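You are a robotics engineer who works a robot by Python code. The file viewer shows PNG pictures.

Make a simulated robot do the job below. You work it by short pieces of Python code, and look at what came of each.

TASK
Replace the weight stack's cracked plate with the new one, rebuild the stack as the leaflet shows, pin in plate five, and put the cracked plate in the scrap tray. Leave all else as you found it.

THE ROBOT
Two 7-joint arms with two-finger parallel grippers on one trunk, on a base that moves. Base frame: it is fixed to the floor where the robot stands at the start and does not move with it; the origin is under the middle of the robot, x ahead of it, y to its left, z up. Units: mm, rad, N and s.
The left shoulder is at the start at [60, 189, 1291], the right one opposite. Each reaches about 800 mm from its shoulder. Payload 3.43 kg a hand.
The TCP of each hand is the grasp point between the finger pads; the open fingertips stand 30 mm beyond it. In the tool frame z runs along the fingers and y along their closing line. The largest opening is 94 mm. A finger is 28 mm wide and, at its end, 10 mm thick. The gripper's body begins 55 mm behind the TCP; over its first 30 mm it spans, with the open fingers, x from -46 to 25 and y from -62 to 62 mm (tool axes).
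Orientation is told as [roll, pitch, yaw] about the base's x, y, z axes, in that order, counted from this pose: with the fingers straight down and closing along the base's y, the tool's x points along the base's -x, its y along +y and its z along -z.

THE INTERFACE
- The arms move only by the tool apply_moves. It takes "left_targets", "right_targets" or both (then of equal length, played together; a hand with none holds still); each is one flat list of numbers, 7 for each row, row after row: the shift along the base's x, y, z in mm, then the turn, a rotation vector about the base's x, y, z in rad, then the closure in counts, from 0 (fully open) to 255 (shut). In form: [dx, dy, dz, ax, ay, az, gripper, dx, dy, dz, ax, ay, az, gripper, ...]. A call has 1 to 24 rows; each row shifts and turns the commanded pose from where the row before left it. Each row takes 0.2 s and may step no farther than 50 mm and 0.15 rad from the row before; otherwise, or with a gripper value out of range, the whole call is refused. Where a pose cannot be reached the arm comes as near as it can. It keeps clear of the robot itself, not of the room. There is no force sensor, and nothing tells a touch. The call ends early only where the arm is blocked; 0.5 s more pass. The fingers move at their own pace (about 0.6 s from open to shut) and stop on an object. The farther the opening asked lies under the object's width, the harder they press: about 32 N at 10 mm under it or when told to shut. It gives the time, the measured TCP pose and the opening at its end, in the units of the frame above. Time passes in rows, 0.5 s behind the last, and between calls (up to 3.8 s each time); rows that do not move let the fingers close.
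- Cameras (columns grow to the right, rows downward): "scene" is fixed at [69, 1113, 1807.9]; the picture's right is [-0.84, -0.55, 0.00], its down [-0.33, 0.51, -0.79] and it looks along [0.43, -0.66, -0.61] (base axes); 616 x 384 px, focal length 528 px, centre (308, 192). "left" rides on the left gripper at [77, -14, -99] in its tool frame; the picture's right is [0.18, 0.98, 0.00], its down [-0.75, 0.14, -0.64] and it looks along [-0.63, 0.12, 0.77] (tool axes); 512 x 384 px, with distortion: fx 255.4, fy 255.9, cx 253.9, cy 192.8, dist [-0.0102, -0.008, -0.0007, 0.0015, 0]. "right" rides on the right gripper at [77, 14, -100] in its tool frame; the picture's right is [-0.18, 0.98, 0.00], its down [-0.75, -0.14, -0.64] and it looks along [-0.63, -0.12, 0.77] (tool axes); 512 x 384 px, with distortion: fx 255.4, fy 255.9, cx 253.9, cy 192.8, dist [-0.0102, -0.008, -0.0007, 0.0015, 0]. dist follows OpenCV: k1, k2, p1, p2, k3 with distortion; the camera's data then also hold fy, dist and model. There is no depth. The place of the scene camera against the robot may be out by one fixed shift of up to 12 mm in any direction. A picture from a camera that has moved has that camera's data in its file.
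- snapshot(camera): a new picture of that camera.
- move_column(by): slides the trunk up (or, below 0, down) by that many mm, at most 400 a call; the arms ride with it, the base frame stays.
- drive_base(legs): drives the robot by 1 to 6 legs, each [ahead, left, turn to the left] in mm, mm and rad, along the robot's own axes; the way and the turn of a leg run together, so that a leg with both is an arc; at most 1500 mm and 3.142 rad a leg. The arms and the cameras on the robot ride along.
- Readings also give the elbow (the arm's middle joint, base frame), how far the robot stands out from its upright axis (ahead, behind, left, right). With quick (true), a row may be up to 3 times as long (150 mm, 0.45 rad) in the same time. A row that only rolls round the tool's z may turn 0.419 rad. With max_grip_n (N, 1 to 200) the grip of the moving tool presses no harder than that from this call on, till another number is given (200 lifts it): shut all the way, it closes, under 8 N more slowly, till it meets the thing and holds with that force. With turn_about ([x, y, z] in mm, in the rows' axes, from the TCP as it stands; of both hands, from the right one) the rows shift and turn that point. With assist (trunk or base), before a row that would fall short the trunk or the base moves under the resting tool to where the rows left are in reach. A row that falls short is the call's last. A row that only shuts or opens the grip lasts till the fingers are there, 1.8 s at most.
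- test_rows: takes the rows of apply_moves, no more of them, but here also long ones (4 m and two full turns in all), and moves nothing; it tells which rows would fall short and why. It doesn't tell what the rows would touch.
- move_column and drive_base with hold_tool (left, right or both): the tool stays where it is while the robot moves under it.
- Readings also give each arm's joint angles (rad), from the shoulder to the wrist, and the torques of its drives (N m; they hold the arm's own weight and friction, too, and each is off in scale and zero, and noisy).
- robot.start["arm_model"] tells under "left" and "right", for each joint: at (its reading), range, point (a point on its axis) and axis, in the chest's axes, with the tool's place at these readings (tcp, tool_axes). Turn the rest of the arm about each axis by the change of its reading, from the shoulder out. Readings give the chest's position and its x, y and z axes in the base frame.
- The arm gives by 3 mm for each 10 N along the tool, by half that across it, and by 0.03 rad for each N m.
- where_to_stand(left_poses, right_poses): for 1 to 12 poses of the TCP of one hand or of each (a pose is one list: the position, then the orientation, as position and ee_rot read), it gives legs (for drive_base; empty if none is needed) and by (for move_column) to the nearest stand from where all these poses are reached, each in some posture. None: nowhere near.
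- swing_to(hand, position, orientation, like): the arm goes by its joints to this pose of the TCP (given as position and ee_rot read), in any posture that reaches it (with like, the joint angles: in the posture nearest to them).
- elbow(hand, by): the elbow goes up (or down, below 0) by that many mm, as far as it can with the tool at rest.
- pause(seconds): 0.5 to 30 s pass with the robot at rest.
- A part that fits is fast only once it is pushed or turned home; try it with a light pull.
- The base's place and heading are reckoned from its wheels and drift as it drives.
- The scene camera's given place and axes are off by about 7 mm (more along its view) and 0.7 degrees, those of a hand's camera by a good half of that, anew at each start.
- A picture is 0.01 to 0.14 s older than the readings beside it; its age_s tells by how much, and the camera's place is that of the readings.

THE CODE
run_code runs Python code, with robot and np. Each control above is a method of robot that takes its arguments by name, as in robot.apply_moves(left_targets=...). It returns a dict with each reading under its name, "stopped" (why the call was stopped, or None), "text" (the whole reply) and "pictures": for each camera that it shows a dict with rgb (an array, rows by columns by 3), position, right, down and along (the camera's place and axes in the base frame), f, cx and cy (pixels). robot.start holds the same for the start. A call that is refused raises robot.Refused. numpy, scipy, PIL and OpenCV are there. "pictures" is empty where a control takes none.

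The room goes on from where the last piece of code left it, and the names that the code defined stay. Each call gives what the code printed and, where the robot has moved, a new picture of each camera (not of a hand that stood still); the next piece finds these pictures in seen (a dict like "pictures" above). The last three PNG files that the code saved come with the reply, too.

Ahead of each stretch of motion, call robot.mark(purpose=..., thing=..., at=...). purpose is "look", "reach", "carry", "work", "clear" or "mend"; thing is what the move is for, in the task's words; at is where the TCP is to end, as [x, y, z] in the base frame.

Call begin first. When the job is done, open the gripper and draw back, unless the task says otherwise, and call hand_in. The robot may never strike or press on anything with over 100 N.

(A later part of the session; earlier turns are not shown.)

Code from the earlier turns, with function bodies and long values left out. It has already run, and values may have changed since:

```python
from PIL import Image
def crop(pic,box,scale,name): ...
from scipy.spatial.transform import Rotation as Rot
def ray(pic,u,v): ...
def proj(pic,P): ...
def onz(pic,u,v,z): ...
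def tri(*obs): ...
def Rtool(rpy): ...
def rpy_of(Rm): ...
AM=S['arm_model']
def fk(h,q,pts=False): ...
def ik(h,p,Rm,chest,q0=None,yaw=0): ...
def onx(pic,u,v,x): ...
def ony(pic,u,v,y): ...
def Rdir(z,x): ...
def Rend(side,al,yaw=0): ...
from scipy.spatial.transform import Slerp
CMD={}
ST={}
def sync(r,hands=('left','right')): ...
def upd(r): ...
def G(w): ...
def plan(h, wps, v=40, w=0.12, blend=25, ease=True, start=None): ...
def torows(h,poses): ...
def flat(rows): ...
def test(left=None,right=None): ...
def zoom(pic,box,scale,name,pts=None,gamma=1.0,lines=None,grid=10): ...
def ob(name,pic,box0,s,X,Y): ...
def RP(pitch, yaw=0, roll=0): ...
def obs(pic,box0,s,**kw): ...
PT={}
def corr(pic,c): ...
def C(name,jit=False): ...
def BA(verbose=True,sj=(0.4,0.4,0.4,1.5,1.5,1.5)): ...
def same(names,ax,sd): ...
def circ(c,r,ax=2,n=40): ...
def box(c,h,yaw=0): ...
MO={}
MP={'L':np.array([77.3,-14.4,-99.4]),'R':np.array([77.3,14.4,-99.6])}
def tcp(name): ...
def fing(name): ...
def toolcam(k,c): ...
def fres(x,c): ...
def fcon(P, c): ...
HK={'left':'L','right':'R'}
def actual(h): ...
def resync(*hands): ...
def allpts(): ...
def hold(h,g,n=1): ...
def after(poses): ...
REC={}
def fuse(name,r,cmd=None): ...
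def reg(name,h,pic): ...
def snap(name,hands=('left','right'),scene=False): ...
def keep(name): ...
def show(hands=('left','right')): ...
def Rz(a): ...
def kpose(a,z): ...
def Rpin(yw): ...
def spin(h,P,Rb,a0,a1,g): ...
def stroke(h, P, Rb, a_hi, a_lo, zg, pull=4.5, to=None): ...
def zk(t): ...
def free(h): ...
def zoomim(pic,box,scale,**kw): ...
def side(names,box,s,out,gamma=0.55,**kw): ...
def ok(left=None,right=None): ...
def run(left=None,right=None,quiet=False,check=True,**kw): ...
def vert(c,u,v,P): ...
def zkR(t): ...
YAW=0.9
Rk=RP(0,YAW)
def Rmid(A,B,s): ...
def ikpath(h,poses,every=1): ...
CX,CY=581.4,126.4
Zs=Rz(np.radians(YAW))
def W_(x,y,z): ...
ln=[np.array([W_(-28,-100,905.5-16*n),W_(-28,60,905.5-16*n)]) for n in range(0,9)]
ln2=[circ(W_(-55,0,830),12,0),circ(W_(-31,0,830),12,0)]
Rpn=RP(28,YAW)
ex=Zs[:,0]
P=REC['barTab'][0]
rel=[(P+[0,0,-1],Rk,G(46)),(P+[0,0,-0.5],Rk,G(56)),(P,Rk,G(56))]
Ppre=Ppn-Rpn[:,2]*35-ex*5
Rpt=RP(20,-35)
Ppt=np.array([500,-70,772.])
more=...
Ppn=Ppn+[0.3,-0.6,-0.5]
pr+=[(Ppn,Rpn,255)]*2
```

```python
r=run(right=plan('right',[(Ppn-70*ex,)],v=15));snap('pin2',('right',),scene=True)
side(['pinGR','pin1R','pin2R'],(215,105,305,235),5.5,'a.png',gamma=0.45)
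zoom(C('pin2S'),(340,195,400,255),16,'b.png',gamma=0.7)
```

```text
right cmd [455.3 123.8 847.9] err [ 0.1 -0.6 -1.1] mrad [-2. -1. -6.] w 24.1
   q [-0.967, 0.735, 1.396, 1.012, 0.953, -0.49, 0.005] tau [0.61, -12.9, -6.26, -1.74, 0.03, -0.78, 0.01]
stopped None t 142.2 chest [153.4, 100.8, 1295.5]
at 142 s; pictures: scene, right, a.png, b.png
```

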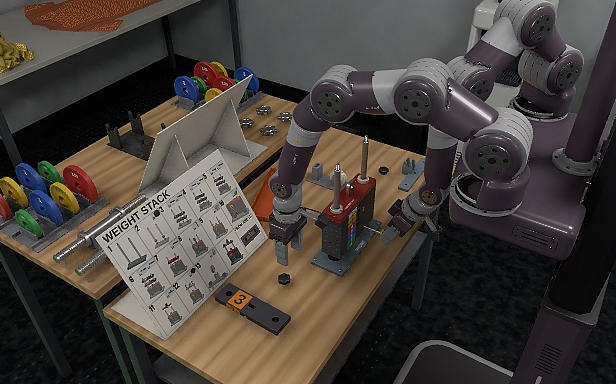

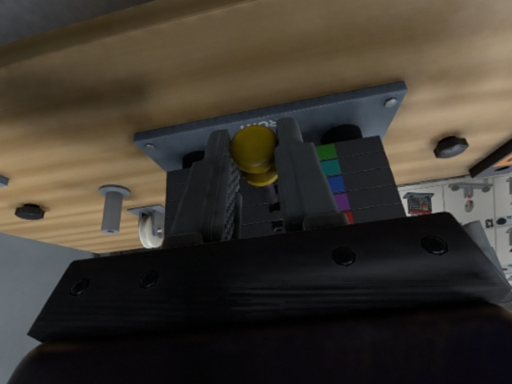

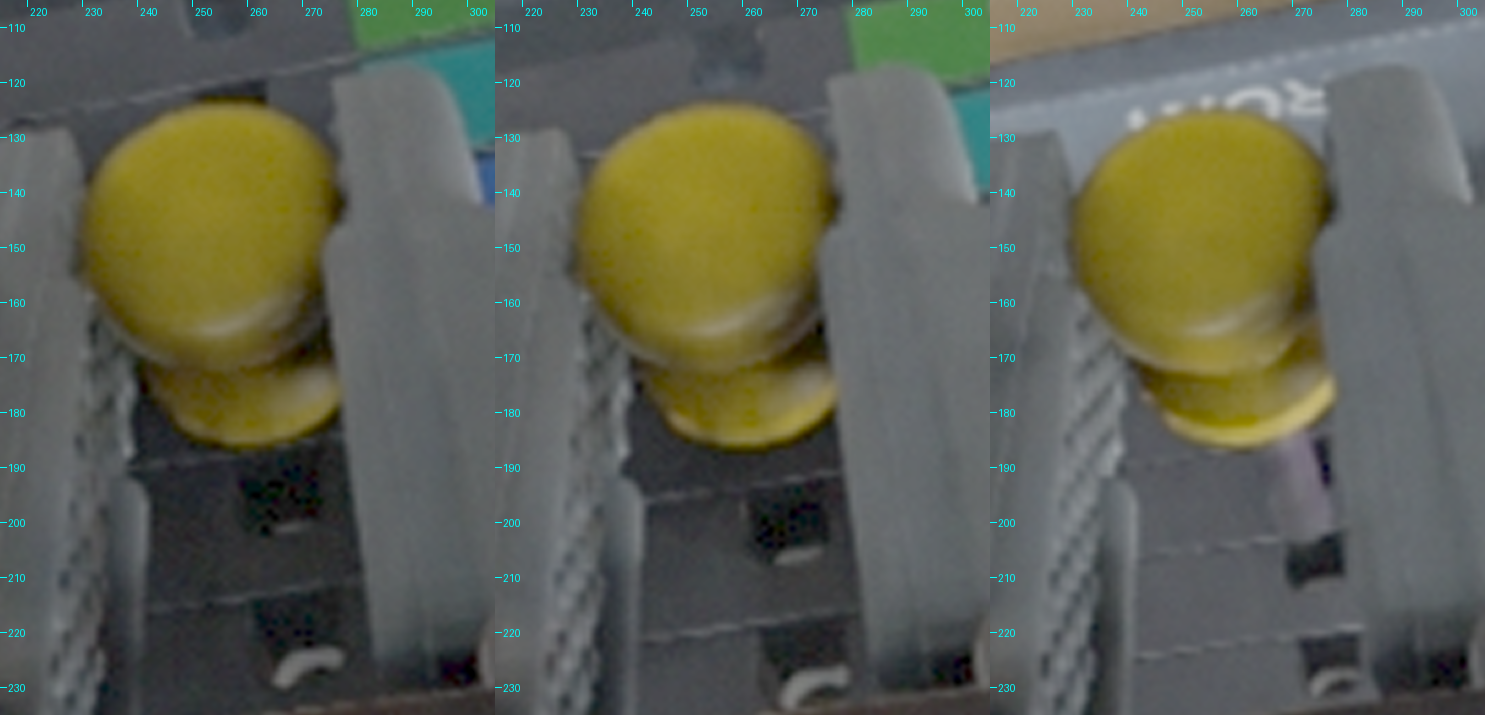

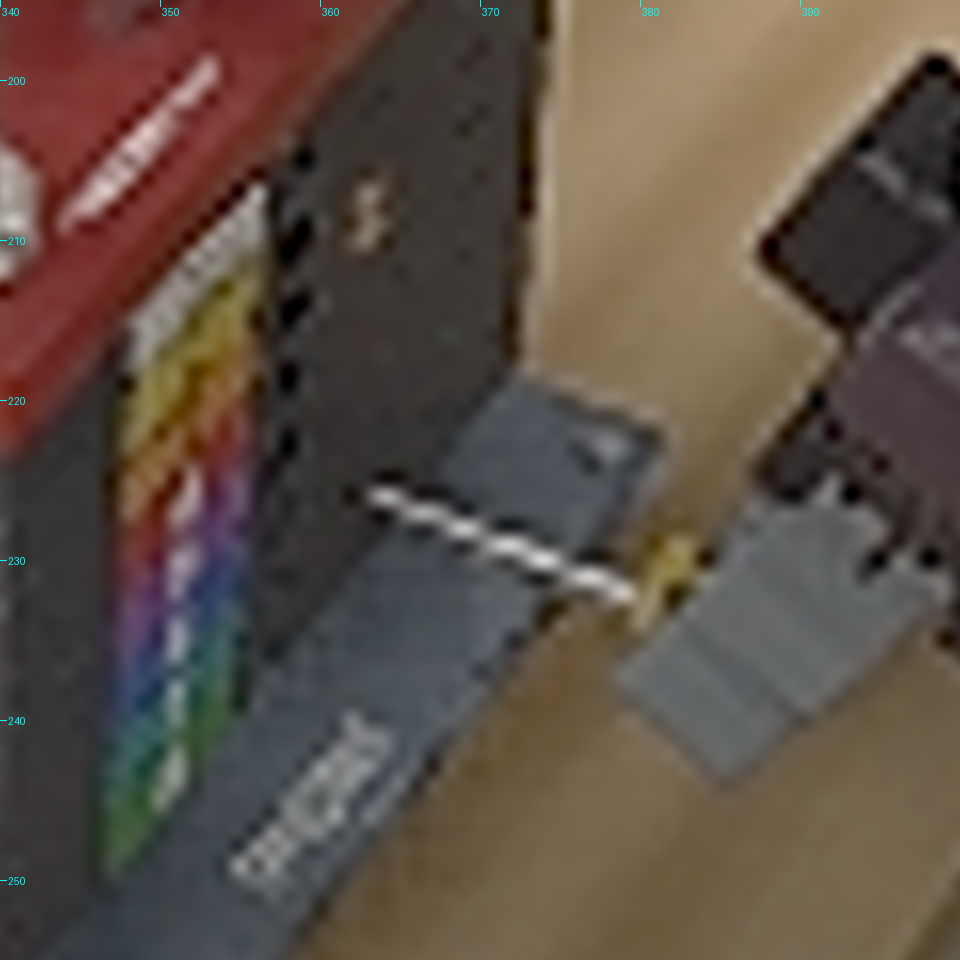

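```python
ch=np.array(ST['chest position'])
axT=Rpn.T@ex   # pin axis in tool
seatT=Rpn.T@(W_(-28,0,830)-Ppn);print(axT,seatT)   # shaft root in tool
def Rtube(psi):
    return Rz(np.radians(psi-180))@Rot.from_euler('y',np.pi/2).as_matrix()@Rz(-np.radians(YAW))@Rpn
TT=PT['tubeTop'].copy()
rng=np.random.default_rng(0);lo,hi=np.array(AM['right']['range']).T
for psi in(-90,-60,-40,-20,20,30,45,60,75,90):
    Rm=Rtube(psi);sol=[]
    for t in range(14):
        q,e=ik('right',TT-Rm@seatT+[0,0,30],Rm,ch,q0=np.r_[0,1,0.8,1,rng.uniform(-2.5,2.5),rng.uniform(-1.5,0.8),rng.uniform(-2.8,2.8)])
        if e<0.5 and not any(np.abs(q-s)[4:].max()<0.8 for s in sol): sol.append(q)
    print(psi,Rm[:,2].round(2),np.degrees(Rot.from_matrix(Rm@Rpn.T).magnitude()).round(0),[s.round(2).tolist() for s in sol])
```

```text
[-0.88 -0.    0.47] [-16.42   0.6   29.  ]
-90 [ 0.   -0.88 -0.47] 119.0 [[-0.41, 1.88, 0.23, 0.33, 2.19, -1.45, 2.49]]
-60 [ 0.44 -0.76 -0.47] 138.0 [[-0.46, 1.34, 1.08, 0.31, 1.72, -1.1, 2.68]]
-40 [ 0.68 -0.57 -0.47] 151.0 [[-0.4, 1.19, 1.17, 0.65, 1.17, -1.03, 3.0], [-0.4, 1.62, 0.11, 1.55, 1.04, -1.15, -3.0], [-0.4, 1.17, 1.51, 0.13, -1.85, 0.96, -0.36]]
-20 [ 0.83 -0.3  -0.47] 165.0 [[-0.24, 1.39, 0.62, 1.38, 0.53, -1.29, -3.0], [-0.24, 1.05, 1.62, 0.32, -2.5, 0.96, -0.1]]
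20 [ 0.83  0.3  -0.47] 167.0 [[0.3, 1.06, 1.6, 0.32, 2.43, 0.96, 0.11], [0.3, 1.06, 1.65, 0.24, -0.73, -0.94, -3.0], [0.3, 1.37, 0.66, 1.33, -0.6, -1.26, 3.0]]
30 [ 0.76  0.44 -0.47] 160.0 [[0.39, 1.11, 1.4, 0.48, -0.99, -1.0, -3.0], [0.39, 1.1, 1.52, 0.3, 2.12, 0.96, 0.21], [0.39, 1.42, 0.53, 1.35, -0.86, -1.18, 3.0]]
45 [ 0.62  0.62 -0.47] 149.0 [[0.47, 1.28, 0.93, 0.81, -1.33, -1.05, -3.0]]
60 [ 0.44  0.76 -0.47] 139.0 [[0.5, 1.42, 0.69, 0.76, -1.68, -1.09, -2.84]]
75 [ 0.23  0.85 -0.47] 130.0 [[0.49, 1.61, 0.81, 0.07, -2.05, -1.31, -2.48]]
90 [-0.    0.88 -0.47] 121.0 [[0.45, 1.96, 0.04, 0.43, -2.21, -1.47, -2.51]]
at 142 s; pictures: none, as the robot has not moved
```

```python
p,Rm=tcp('pin2R')
tp,e=tri((C('pin2R'),272.0,201.0),(C('pin2S'),362.6,225.7));print(tp,e,Rm.T@(tp-p),seatT+56*axT)
zoom(C('pin2R'),(245,170,295,220),18,'a.png',gamma=0.42,lines=[circ(p+Rm@(seatT+56*axT),3.5,0),circ(p+Rm@(seatT+30*axT),4,0)])
Rtb=Rtube(70);tipT=seatT+56*axT
Ptb=TT-Rtb@tipT   # TCP with the tip at the tube's mouth
print(Ptb)
pr=plan('right',[([462,40,865],Rmid(Rpn,Rtb,0.08)),([520,-110,905],Rmid(Rpn,Rtb,0.45)),(Ptb+[-10,-5,32],Rmid(Rpn,Rtb,0.92)),(Ptb+[0,0,14],Rtb)],v=40,w=0.135,blend=40)
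print(len(pr),ok(right=pr));ikpath('right',pr)
print([(p_+R_@tipT).round(0).tolist() for p_,R_,g in pr])
```

```text
[538.1 125.3 829.7] [0.0, 0.0] [-64.97   1.37  53.99] [-65.86   0.6   55.29]
[ 638.63 -113.91  885.05]
TEST: right hand would fall short: row 17, 18, 19, 20 (row 17: joint 7 at its end (1 is at the shoulder); short by 14.0 mm and 0.122 rad; another posture of the arm reaches the last pose; with assist the robot looks for a place from which the rows are in reach)
20 False
1 [457. 105. 852.] [-0.9   0.66  1.48  1.01  0.84 -0.48  0.08] 0.0 cam [330. 120. 909.]
2 [460.  69. 859.] [-0.75  0.53  1.63  1.02  0.61 -0.47  0.23] 0.0 cam [336.  86. 922.]
3 [465.  37. 866.] [-0.57  0.46  1.66  1.09  0.34 -0.46  0.39] 0.0 cam [345.  58. 935.]
4 [473.  12. 872.] [-0.38  0.41  1.66  1.13  0.05 -0.43  0.59] 0.0 cam [359.  37. 950.]
5 [481. -10. 878.] [-0.21  0.42  1.58  1.21 -0.25 -0.41  0.81] 0.0 cam [374.  17. 965.]
6 [490. -33. 884.] [-0.05  0.49  1.43  1.3  -0.53 -0.41  1.03] 0.0 cam [390.  -4. 979.]
7 [499. -55. 890.] [ 0.09  0.58  1.25  1.4  -0.8  -0.42  1.24] 0.0 cam [407. -27. 992.]
8 [507. -77. 896.] [ 0.22  0.69  1.05  1.5  -1.05 -0.43  1.47] 0.0 cam [ 424.  -51. 1006.]
9 [516. -98. 902.] [ 0.32  0.8   0.85  1.57 -1.31 -0.46  1.72] 0.0 cam [ 442.  -74. 1018.]
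10 [ 527. -109.  905.] [ 0.38  0.9   0.69  1.61 -1.52 -0.5   1.98] 0.0 cam [ 461.  -89. 1027.]
11 [ 540. -112.  907.] [ 0.4   0.98  0.57  1.6  -1.67 -0.55  2.22] 0.0 cam [ 482.  -96. 1034.]
12 [ 553. -113.  909.] [ 0.42  1.05  0.48  1.58 -1.78 -0.62  2.43] 0.0 cam [ 503. -103. 1039.]
13 [ 565. -114.  910.] [ 0.44  1.12  0.42  1.54 -1.86 -0.7   2.61] 0.0 cam [ 524. -112. 1044.]
14 [ 578. -115.  911.] [ 0.45  1.18  0.36  1.49 -1.91 -0.78  2.77] 0.0 cam [ 545. -120. 1047.]
15 [ 591. -116.  913.] [ 0.46  1.24  0.32  1.44 -1.93 -0.86  2.92] 0.0 cam [ 564. -130. 1050.]
16 [ 604. -117.  914.] [ 0.48  1.53 -0.21  1.67 -1.91 -0.92  3.  ] 0.5 cam [ 583. -140. 1051.]
17 [ 616. -118.  916.] [ 0.49  1.56 -0.21  1.67 -1.81 -0.96  3.  ] 13.4 cam [ 602. -151. 1051.]
18 [ 628. -118.  914.] [ 0.5   1.58 -0.21  1.67 -1.71 -1.01  3.  ] 25.7 cam [ 618. -161. 1047.]
19 [ 636. -115.  904.] [ 0.5   1.63 -0.21  1.67 -1.61 -1.05  3.  ] 36.3 cam [ 629. -168. 1034.]
20 [ 639. -114.  899.] [ 0.49  1.66 -0.21  1.66 -1.57 -1.06  3.  ] 40.4 cam [ 633. -170. 1027.]
[[541.0, 105.0, 832.0], [543.0, 65.0, 837.0], [547.0, 30.0, 840.0], [552.0, 2.0, 841.0], [558.0, -24.0, 841.0], [563.0, -50.0, 842.0], [567.0, -74.0, 842.0], [571.0, -98.0, 843.0], [576.0, -119.0, 843.0], [581.0, -130.0, 842.0], [588.0, -131.0, 839.0], [596.0, -130.0, 836.0], [603.0, -129.0, 834.0], [610.0, -126.0, 832.0], [617.0, -123.0, 831.0], [625.0, -120.0, 831.0], [633.0, -115.0, 831.0], [640.0, -110.0, 830.0], [644.0, -101.0, 820.0], [645.0, -97.0, 815.0]]
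at 142 s; pictures: scene, a.png
```

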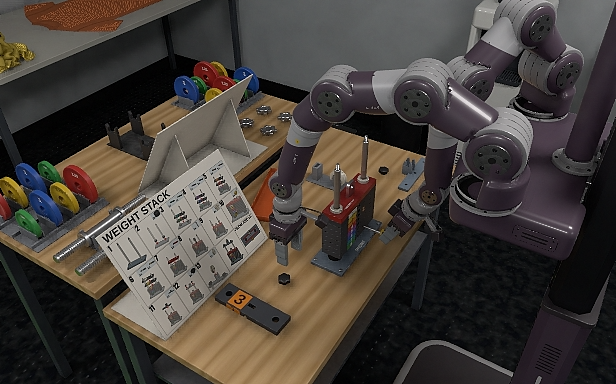

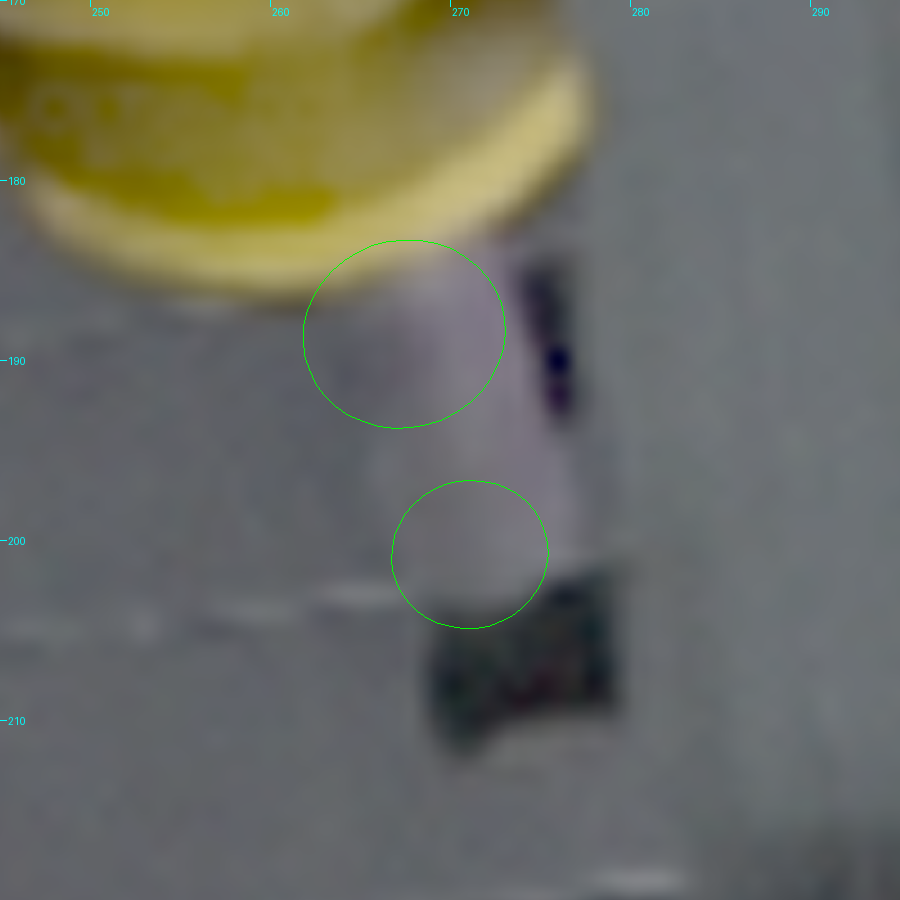

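```python
tipT=np.array([-65.4,1.0,54.4])
Ptb=TT-Rtb@tipT
Rfree=RP(30,12);Pfree=np.array([470,-40,900.])
pr=plan('right',[([452,70,870],),(Pfree,Rfree)],v=42,blend=40)
print(ok(right=pr));ikpath('right',pr)
qa,_=ik('right',Pfree,Rfree,ch,q0=[-0.25,0.5,1.3,1.3,0,-0.6,0.1])
qb,e=ik('right',Ptb+[0,0,40],Rtb,ch,q0=[0.49,1.3,0.8,0.6,-1.9,-1.2,-2.6]);print(qa,qb,e)
def swingpath(h,qa,qb,extra=None):
    ch=np.array(ST['chest position'])
    for s in np.linspace(0,1,11):
        p_,R_=fk(h,qa+(qb-qa)*s);p_=p_+ch
        print(round(s,1),p_.round(0),'ftip',(p_+R_@[0,0,30]).round(0),'cam',(p_+R_@(MP[HK[h]]+[10,0,-9])).round(0),'' if extra is None else (p_+R_@extra).round(0))
swingpath('right',qa,qb,tipT)
```

```text
True
1 [454. 107. 855.] [-0.93  0.67  1.46  1.04  0.88 -0.5   0.04] 0.0 cam [326. 120. 910.]
2 [453.  75. 867.] [-0.84  0.54  1.57  1.1   0.74 -0.54  0.1 ] 0.0 cam [325.  87. 922.]
3 [457.  41. 878.] [-0.7   0.44  1.66  1.16  0.53 -0.59  0.12] 0.0 cam [327.  47. 932.]
4 [462.   7. 887.] [-0.5   0.39  1.66  1.27  0.29 -0.68  0.1 ] 0.0 cam [332.   5. 939.]
5 [468. -26. 896.] [-0.27  0.35  1.66  1.34  0.06 -0.73  0.03] 0.0 cam [338. -36. 947.]
6 [470. -40. 900.] [-0.17  0.33  1.66  1.36 -0.03 -0.74 -0.01] 0.0 cam [340. -53. 950.]
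[-0.17  0.46  1.5   1.48 -0.03 -0.81 -0.02] [ 0.49  1.17  0.88  0.67 -1.91 -1.18 -2.69] 0.00021060032221054497
0.0 [470. -40. 900.] ftip [485. -37. 874.] cam [340. -53. 950.] [552. -22. 886.]
0.1 [513. -24. 904.] ftip [530. -17. 880.] cam [388. -77. 938.] [585.  20. 898.]
0.2 [551. -13. 910.] ftip [570.  -3. 889.] cam [ 445. -101.  932.] [607.  52. 910.]
0.3 [585.  -7. 919.] ftip [603.   5. 899.] cam [ 505. -122.  934.] [618.  71. 919.]
0.4 [612.  -7. 927.] ftip [631.   8. 910.] cam [ 564. -138.  946.] [622.  77. 921.]
0.5 [632. -12. 935.] ftip [650.   6. 920.] cam [ 614. -148.  966.] [623.  70. 915.]
0.6 [646. -23. 940.] ftip [663.  -2. 926.] cam [ 650. -153.  992.] [625.  51. 903.]
0.7 [653. -38. 942.] ftip [668. -16. 929.] cam [ 670. -154. 1017.] [628.  23. 887.]
0.8 [654. -58. 940.] ftip [667. -34. 927.] cam [ 673. -155. 1039.] [633. -13. 870.]
0.9 [649. -83. 934.] ftip [660. -59. 921.] cam [ 659. -159. 1051.] [640. -54. 854.]
1.0 [ 638. -113.  924.] ftip [648. -88. 910.] cam [ 633. -170. 1052.] [645. -97. 841.]
at 142 s; pictures: scene
```

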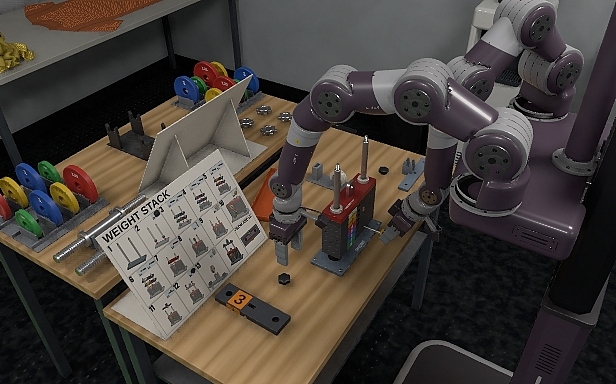

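```python
def jpath(h,qa,qb,Ra,Rb,pts,n=None,g=None,w=0.14,v=44):
    # orientation follows the joint interpolation qa->qb (ends matched to Ra,Rb); TCP follows pts=[(s,p),..]
    S_=np.linspace(0,1,201);Rs=[fk(h,np.array(qa)+(np.array(qb)-qa)*s)[1] for s in S_]
    ea=Rot.from_matrix(Ra@Rs[0].T).as_rotvec();eb=Rot.from_matrix(Rb@Rs[-1].T).as_rotvec()
    Rs=[Rot.from_rotvec(ea*(1-s)+eb*s).as_matrix()@R_ for s,R_ in zip(S_,Rs)]
    from scipy.interpolate import PchipInterpolator as PI
    Ps=PI([p[0] for p in pts],np.array([p[1] for p in pts],float))(S_)
    d=np.r_[0,np.cumsum([max(np.linalg.norm(Ps[i+1]-Ps[i])/v,Rot.from_matrix(Rs[i+1]@Rs[i].T).magnitude()/w) for i in range(200)])]
    n=int(np.ceil(d[-1]+1.0));st=np.ones(n);st[0]=st[-1]=0.5;ts=np.minimum(np.cumsum(st)/st.sum()*d[-1],d[-1])
    ss=np.interp(ts,d,S_);sl=Slerp(S_,Rot.from_matrix(Rs));f=PI([p[0] for p in pts],np.array([p[1] for p in pts],float))
    g=CMD[h][2] if g is None else g
    return [(f(s),sl(min(s,1)).as_matrix(),g) for s in ss]
def handpts(h,w=50):
    P=[[x,s*y,z] for s in(-1,1) for x,y,z in[(14,w/2,30),(-14,w/2,30),(14,w/2+10,30),(-14,w/2+10,30),(14,w/2+20,15),(-14,w/2+20,15),(0,w/2+22,-45),(25,52,-55),(-25,52,-55),(25,0,-55),(-46,30,-55),(-46,0,-55),(25,52,-100),(-25,52,-100),(-46,30,-125),(0,52,-70),(25,26,-55),(-46,15,-55)]]
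    P+=[[45*np.cos(a),45*np.sin(a),z] for a in np.linspace(0,6.28,13) for z in(-115,-145,-175,-205,-235)]
    s=1 if h=='right' else -1;c=MP[HK[h]]
    for dx in(-14,14):
        for dy in(-14,14):
            for dz in(-27,2): P.append(c+MO[HK[h]]@[dx,dy,dz])
    P+=[[60,s*11,-125],[75,s*13,-120]]
    return np.array(P,float)
def sdbox(P,lo,hi):
    d=np.maximum(np.array(lo)-P,P-np.array(hi));return np.linalg.norm(np.maximum(d,0),axis=1)+np.minimum(d.max(1),0)
WORLD={'plates':([552,26,778],[612,228,931]),'base':([530,1,741],[633,253,756]),'rodR':([574.5,43,750],[590.5,59,1067]),'rodL':([572.4,193.6,750],[588.4,209.6,1067]),'stem':([575,110,920],[588,143,966]),
 'table':([420,-420,700],[990,670,741.5]),'tube':([635,-107,741],[655,-87,801]),'pulley':([712,-116,741],[773,-75,807]),'sock':([813,-112,741],[838,-77,797]),'bar':([538,-386,741],[575,-184,750]),'fork':([564,-302,741],[597,-268,793]),'knobR':([632,-258,741],[668,-222,760]),'knobL':([632,327,741],[668,363,760])}
def clear(h,poses,extra=None,w=50,skip=()):
    P=handpts(h,w)
    if extra is not None: P=np.vstack([P,extra])
    out={}
    for i,(p_,R_,g) in enumerate(poses):
        Q=P@R_.T+p_
        for k,(lo,hi) in WORLD.items():
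            if k in skip: continue
            d=sdbox(Q,lo,hi).min()
            if d<out.get(k,(40,))[0]: out[k]=(round(float(d),1),i+1)
    print('clearance',out)
q0=np.array(ST['right_joint angles'])
qa=np.array([-0.6,0.5,1.5,1.2,0.45,-0.62,0.15])
pr=plan('right',[([452,30,880],RP(30,5))],v=42,ease=False)
qa,e=ik('right',pr[-1][0],pr[-1][1],ch,q0=qa);print(qa)
pr+=jpath('right',qa,qb,pr[-1][1],Rtb,[(0,pr[-1][0]),(0.14,[480,-100,905]),(0.35,[545,-160,920]),(0.7,[620,-150,925]),(0.92,Ptb+[0,-2,28]),(1,Ptb+[0,0,12])])
print(len(pr),ok(right=pr));clear('right',pr,extra=[tipT,seatT+30*axT],w=26);ikpath('right',pr,3)
```

```text
[-0.67  0.48  1.59  1.27  0.44 -0.7   0.17]
33 True
clearance {'plates': (14.4, 1), 'rodR': (38.9, 2), 'tube': (11.9, 33)}
1 [454.  93. 859.] [-0.89  0.62  1.52  1.05  0.79 -0.53  0.08] 0.0 cam [325. 102. 912.]
4 [455.   9. 884.] [-0.54  0.43  1.66  1.27  0.31 -0.74  0.11] 0.0 cam [324.   4. 932.]
7 [477. -93. 904.] [ 0.31  0.41  1.63  1.34 -0.52 -0.84 -0.42] 0.0 cam [ 352. -145.  938.]
10 [ 508. -138.  914.] [ 0.6   0.5   1.52  1.23 -1.02 -0.81 -0.62] 0.0 cam [ 404. -229.  935.]
13 [ 542. -160.  920.] [ 0.68  0.63  1.42  1.07 -1.33 -0.86 -0.77] 0.0 cam [ 468. -278.  935.]
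16 [ 568. -159.  922.] [ 0.68  0.74  1.37  0.91 -1.48 -0.96 -0.99] 0.0 cam [ 529. -292.  942.]
19 [ 592. -157.  924.] [ 0.66  0.86  1.32  0.74 -1.6  -1.05 -1.23] 0.0 cam [ 583. -292.  959.]
22 [ 612. -153.  925.] [ 0.63  0.97  1.27  0.58 -1.69 -1.13 -1.5 ] 0.0 cam [ 623. -280.  982.]
25 [ 625. -145.  924.] [ 0.6   1.06  1.23  0.45 -1.77 -1.19 -1.78] 0.0 cam [ 645. -257. 1007.]
28 [ 635. -125.  919.] [ 0.54  1.14  1.2   0.32 -1.82 -1.22 -2.08] 0.0 cam [ 652. -215. 1025.]
31 [ 638. -114.  908.] [ 0.5   1.22  1.16  0.21 -1.91 -1.23 -2.38] 0.0 cam [ 642. -181. 1031.]
at 142 s; pictures: scene
```

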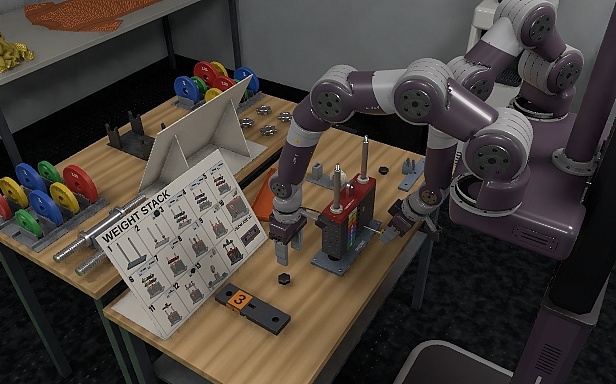

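```python
PINPATH=list(pr)
SH={'left':np.array([213.5,288.5]),'right':np.array([213.5,-89.5])}
def az(h,p): d=np.array(p[:2])-SH[h];return np.degrees(np.arctan2(d[1],d[0]))
RODL=np.array([580.3,201.6]);RODR=np.array([582.6,51.3])
def bushpose(h,xy,ztop,pitch=50):
    a=az(h,xy);Rm=RP(pitch,a);u=np.array([np.cos(np.radians(a)),np.sin(np.radians(a)),0])
    return np.r_[xy,ztop+1.6]+3*u-Rm@[14,0,30],Rm
PbL,RbL=bushpose('left',RODL,921.3);print(PbL)
uL=np.r_[RbL[:2,2],0];uL/=np.linalg.norm(uL)
pl=plan('left',[([600,340,915],RP(8,7.6),G(56)),([520,330,975],RP(44,7.6)),(PbL-uL*45+[0,0,22],RbL),(PbL-uL*22+[0,0,10],)],v=35,w=0.11,blend=30)
clear('left',pl,w=56);ikpath('left',pl,2)
pl=[tuple(CMD['left'])]*12+pl
print(len(pl),ok(left=pl,right=pr))
robot.mark(purpose='carry',thing='pin',at=list(pr[-1][0]))
r=run(left=pl,right=pr)
```

```text
[569.61 204.13 952.91]
clearance {'plates': (1.9, 13), 'rodL': (19.0, 13), 'stem': (22.3, 13)}
1 [621. 344. 890.] [ 0.13  1.02  0.54  1.29  0.01  0.24 -0.09] 0.0 cam [530. 324. 995.]
3 [589. 339. 923.] [ 0.13  0.78  0.7   1.56  0.   -0.13 -0.  ] 0.0 cam [ 483.  310. 1009.]
5 [562. 335. 944.] [ 0.13  0.63  0.86  1.74  0.   -0.53  0.  ] 0.0 cam [ 440.  304. 1005.]
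7 [535. 332. 964.] [ 0.13  0.54  1.03  1.84  0.   -0.93  0.  ] 0.0 cam [403. 300. 997.]
9 [522. 300. 975.] [ 0.04  0.53  1.15  1.86 -0.   -1.19  0.  ] 0.0 cam [384. 280. 989.]
11 [525. 235. 975.] [-0.17  0.56  1.17  1.82  0.   -1.25  0.01] 0.0 cam [385. 244. 980.]
13 [548. 209. 963.] [-0.24  0.63  1.13  1.72  0.   -1.2   0.  ] 0.0 cam [409. 227. 966.]
25 True
left cmd [548.2 209.2 962.9] err [-1.3  0.4  0.8] mrad [-4. -1. -1.] w 56.0
   q [-0.22, 0.614, 1.23, 1.604, -0.014, -1.185, 0.0] tau [0.08, -10.44, -5.45, -0.58, -0.04, -0.77, 0.01]
right cmd [ 638.5 -113.2  896.2] err [ 0.3 -1.4 -0.3] mrad [5. 2. 3.] w 24.1
   q [0.494, 1.365, 0.993, 0.241, -1.953, -1.232, -2.566] tau [0.49, -16.6, -7.06, -3.73, 0.47, -1.29, -0.05]
stopped None t 150.5 chest [154.7, 98.8, 1312.2]
at 150 s; pictures: scene, right, left
```

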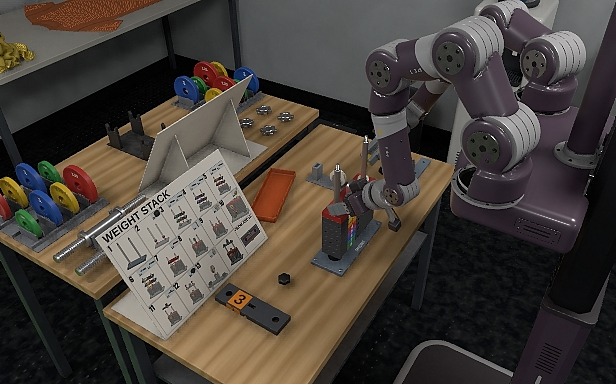

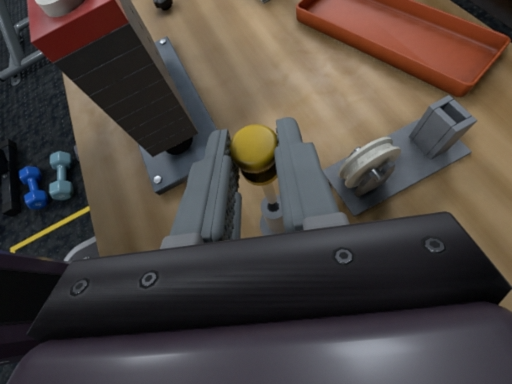

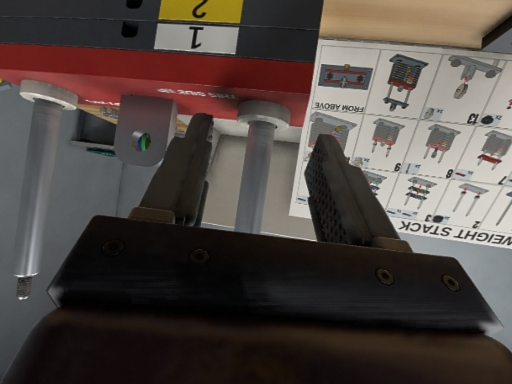

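```python
keep('t0')
p,Rm=tcp('t0R');tipw=p+Rm@tipT;print(tipw,TT)
W=Image.new('RGB',(1500,750))
W.paste(zoomim(C('t0R'),(245,175,295,225),15,gamma=0.6),(0,0))
W.paste(zoomim(C('t0R'),(245,175,295,225),15,gamma=0.6,lines=[circ(np.r_[tipw[:2],TT[2]],4),circ(tipw,4),circ(TT,10)]),(750,0));W.save('a.png')
cL=C('t0L')
lnb=[circ(np.r_[RODL,z],15) for z in(921.3,930)]+[circ(np.r_[RODR,z],15) for z in(921.3,930)]+[circ(np.r_[RODR,1052],8),circ(np.r_[RODR,1067],4)]
zoom(cL,(0,30,320,310),4.4,'b.png',gamma=0.55,lines=lnb,grid=20)
zoom(C('t0R'),(290,0,512,220),5.5,'c.png',gamma=0.7,pts=allpts())
```

```text
[645.35 -98.33 812.68] [645.32 -97.29 800.94]
at 150 s; pictures: a.png, b.png, c.png
```

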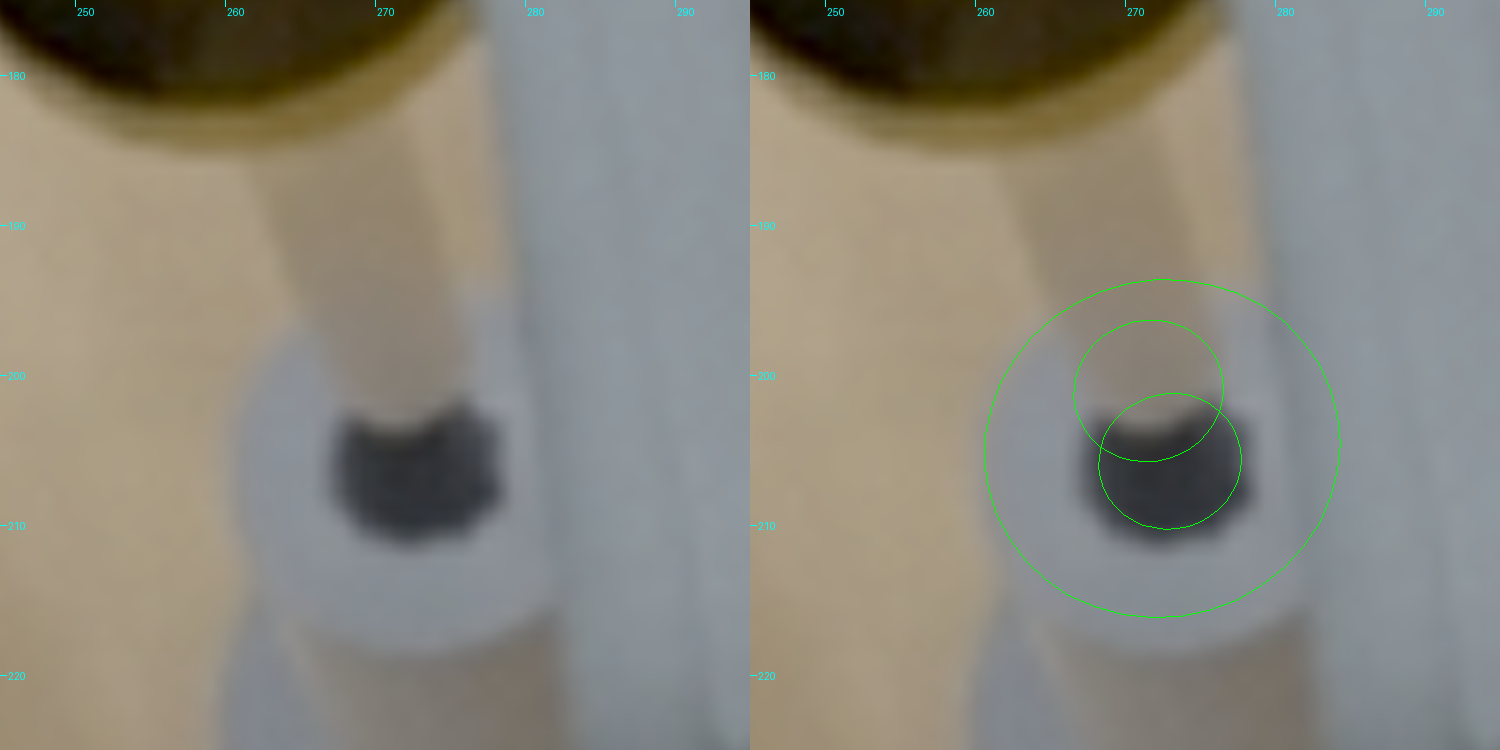

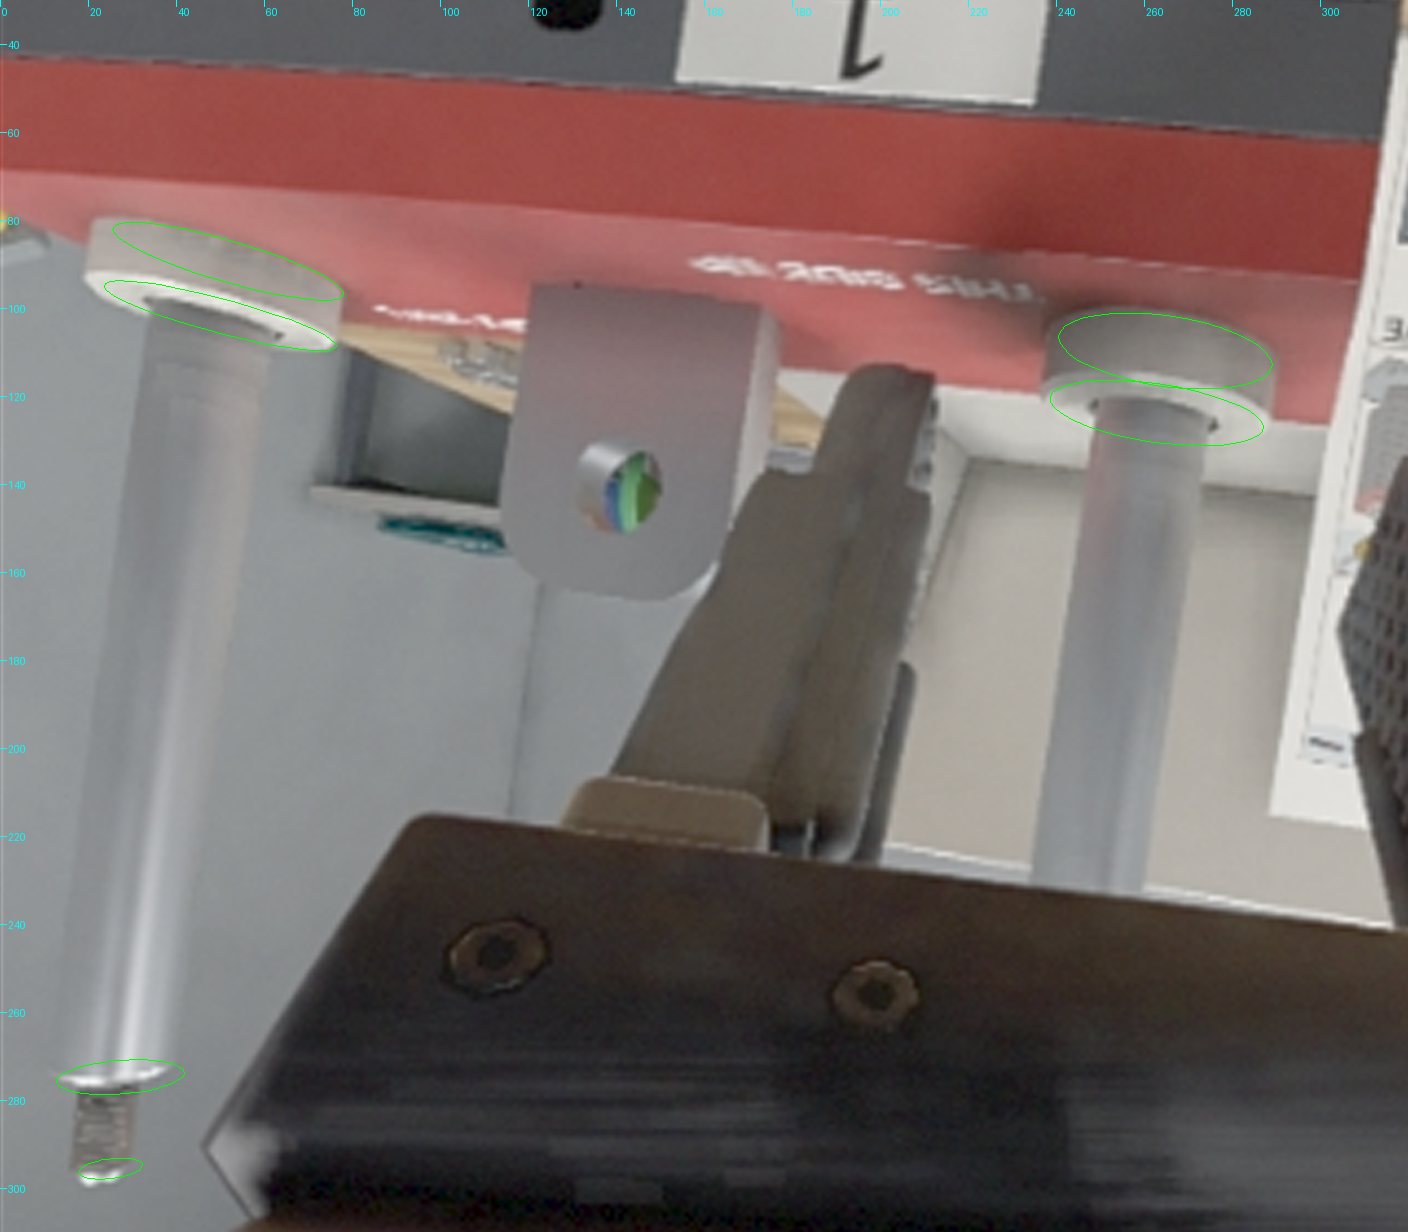

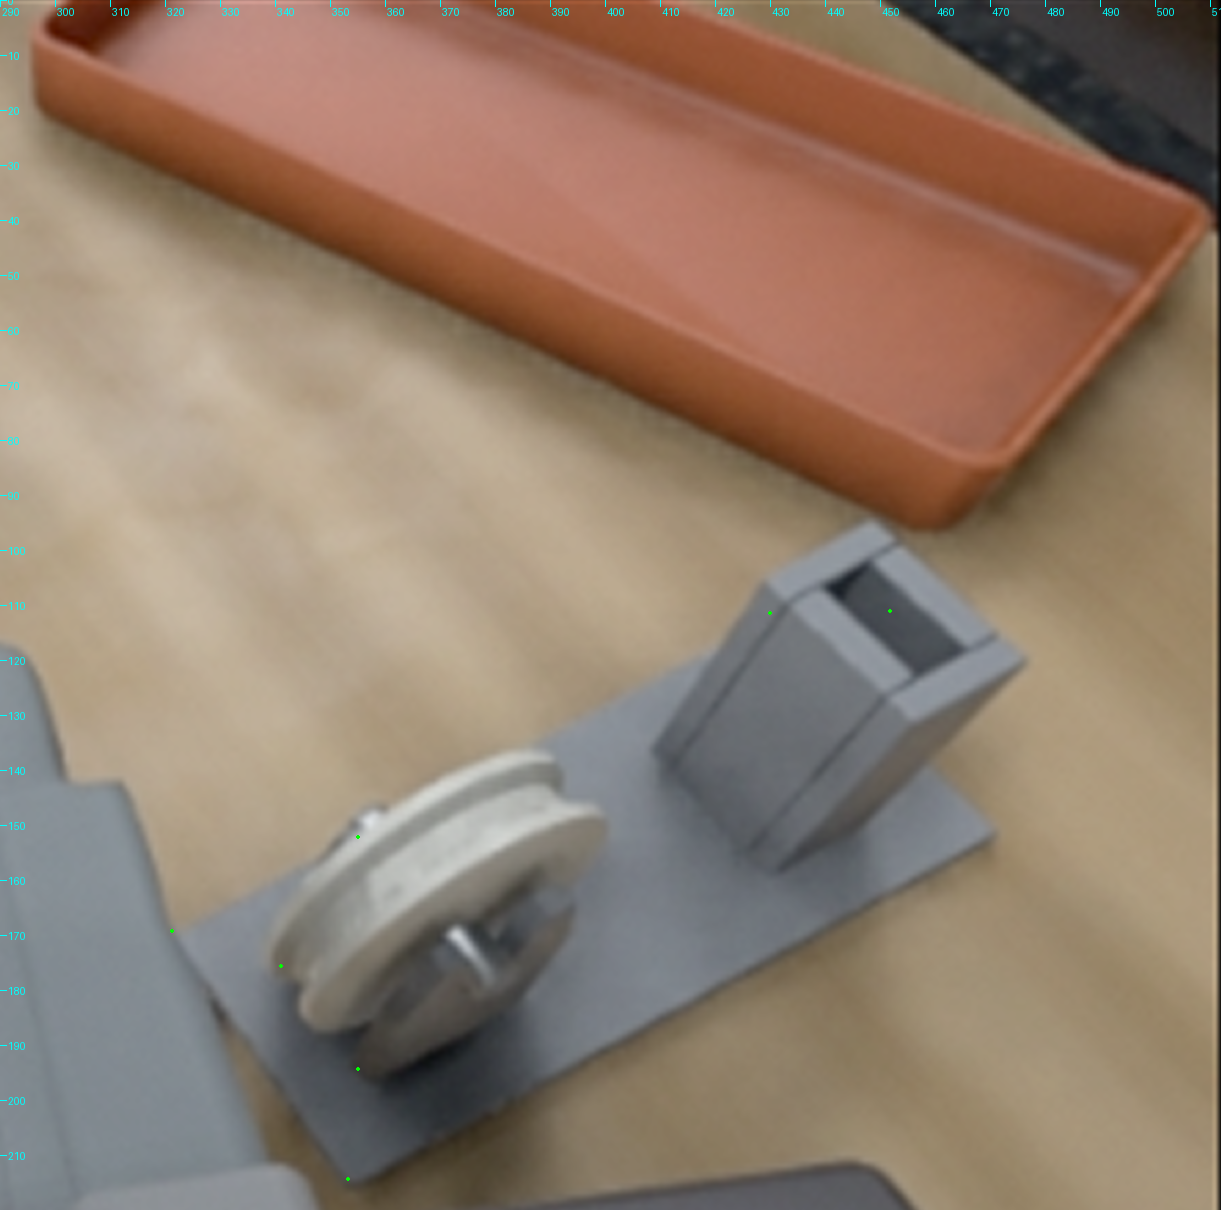

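```python
Pt0=CMD['right'][0]+0.6*np.array([np.cos(np.radians(250)),np.sin(np.radians(250)),0])
PbL=PbL+[0.3,-0.5,0]
pl=plan('left',[(PbL+[0,0,2]-uL*6,),(PbL,)],v=7,blend=5)
pr=plan('right',[(Pt0+[0,0,-22],)],v=6)
robot.mark(purpose='carry',thing='pin',at=list(Pt0+[0,0,-66]))
r=run(left=pl,right=pr);snap('t1')
zoom(C('t1L'),(170,60,350,220),7,'a.png',gamma=0.5,lines=lnb[:2])
```

```text
left cmd [569.9 203.6 952.9] err [-1.1  0.4  0.7] mrad [-5. -1. -0.] w 56.0
   q [-0.223, 0.665, 1.189, 1.536, -0.012, -1.124, 0.003] tau [-0.22, -11.73, -5.66, -0.64, -0.01, -0.81, 0.01]
right cmd [ 638.2 -113.8  874.2] err [ 1.7 -0.2  0.2] mrad [-1.  3.  1.] w 24.1
   q [0.49, 1.471, 0.89, 0.246, -1.95, -1.22, -2.574] tau [0.21, -17.61, -7.94, -4.66, 0.68, -1.45, -0.1]
stopped None t 152.2 chest [153.9, 98.0, 1308.4]
at 152 s; pictures: scene, right, left, a.png
```

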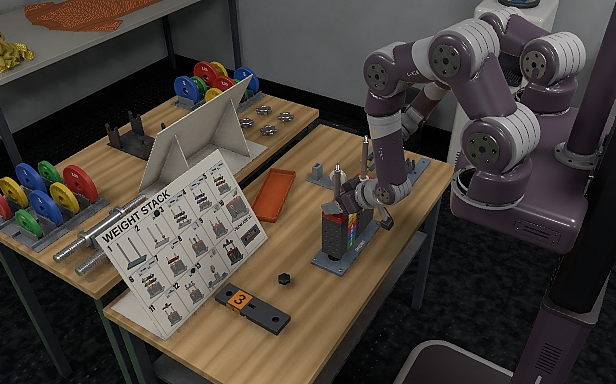

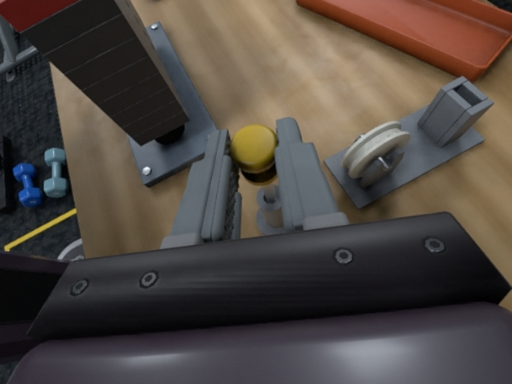

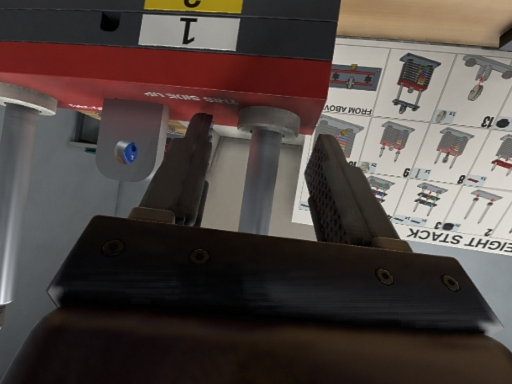

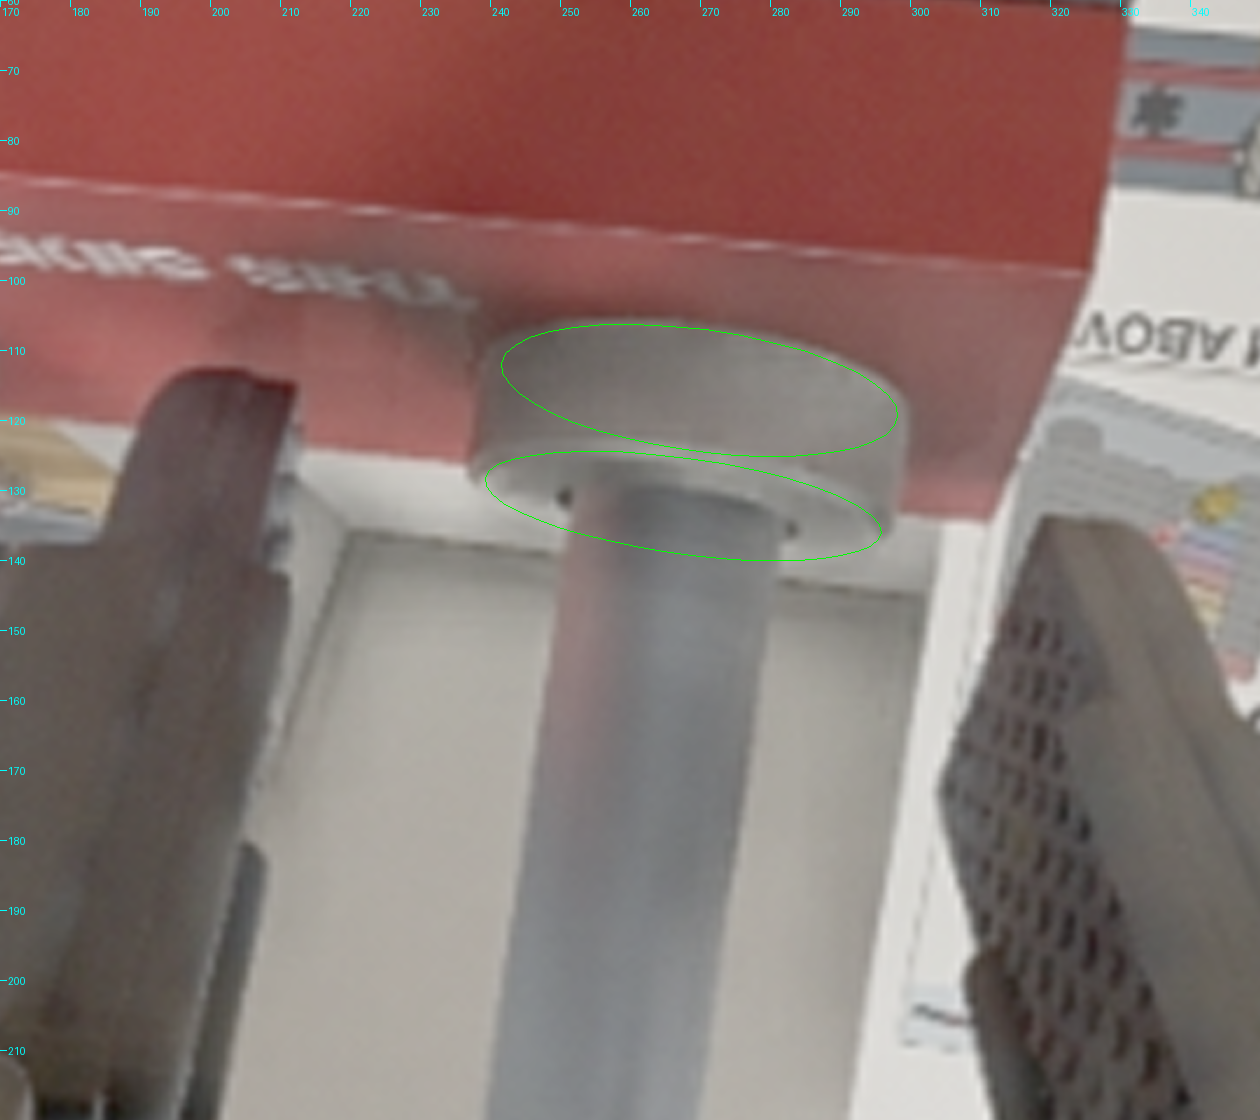

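```python
PbL=PbL+RbL[:,1]*0.7+uL*0.8+[0,0,-0.3]
pl=[(PbL,RbL,G(40)),(PbL,RbL,255),(PbL,RbL,255),(PbL,RbL,255)]
pr=plan('right',[(Pt0+[0,0,-65],)],v=14)
robot.mark(purpose='reach',thing='left bushing',at=list(PbL))
r=run(left=pl,right=pr);snap('t2');REC['bushL']=[PbL.copy(),RbL,255]
robot.mark(purpose='carry',thing='left bushing',at=list(PbL+[0,0,6]))
r=run(left=plan('left',[(PbL+[0,0,6],)],v=3.1,ease=False));snap('t3',('left',))
side(['t2L','t3L'],(210,70,330,170),6,'a.png',gamma=0.5)
```

```text
left cmd [570.9 204.1 952.6] err [-0.4 -0.1  0.6] mrad [-4.  1. -0.] w 30.6
   q [-0.223, 0.614, 1.182, 1.578, -0.012, -1.107, 0.002] tau [0.11, -10.82, -6.47, -1.59, -0.03, -0.72, -0.02]
right cmd [ 638.2 -113.8  831.2] err [ 0.1 -1.   0.7] mrad [0. 2. 2.] w 24.1
   q [0.49, 1.667, 0.675, 0.278, -1.944, -1.218, -2.588] tau [-0.22, -17.92, -7.61, -4.43, 0.54, -1.35, 0.0]
stopped None t 153.6 chest [153.4, 96.4, 1296.1]
left cmd [570.9 204.1 958.6] err [-1.5  0.8  0.3] mrad [-4.  2.  0.] w 30.6
   q [-0.22, 0.593, 1.18, 1.599, -0.016, -1.101, 0.002] tau [0.19, -11.7, -6.17, -0.75, 0.12, -0.8, -0.04]
stopped None t 154.2 chest [153.6, 96.4, 1296.4]
at 154 s; pictures: scene, right, left, a.png
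```

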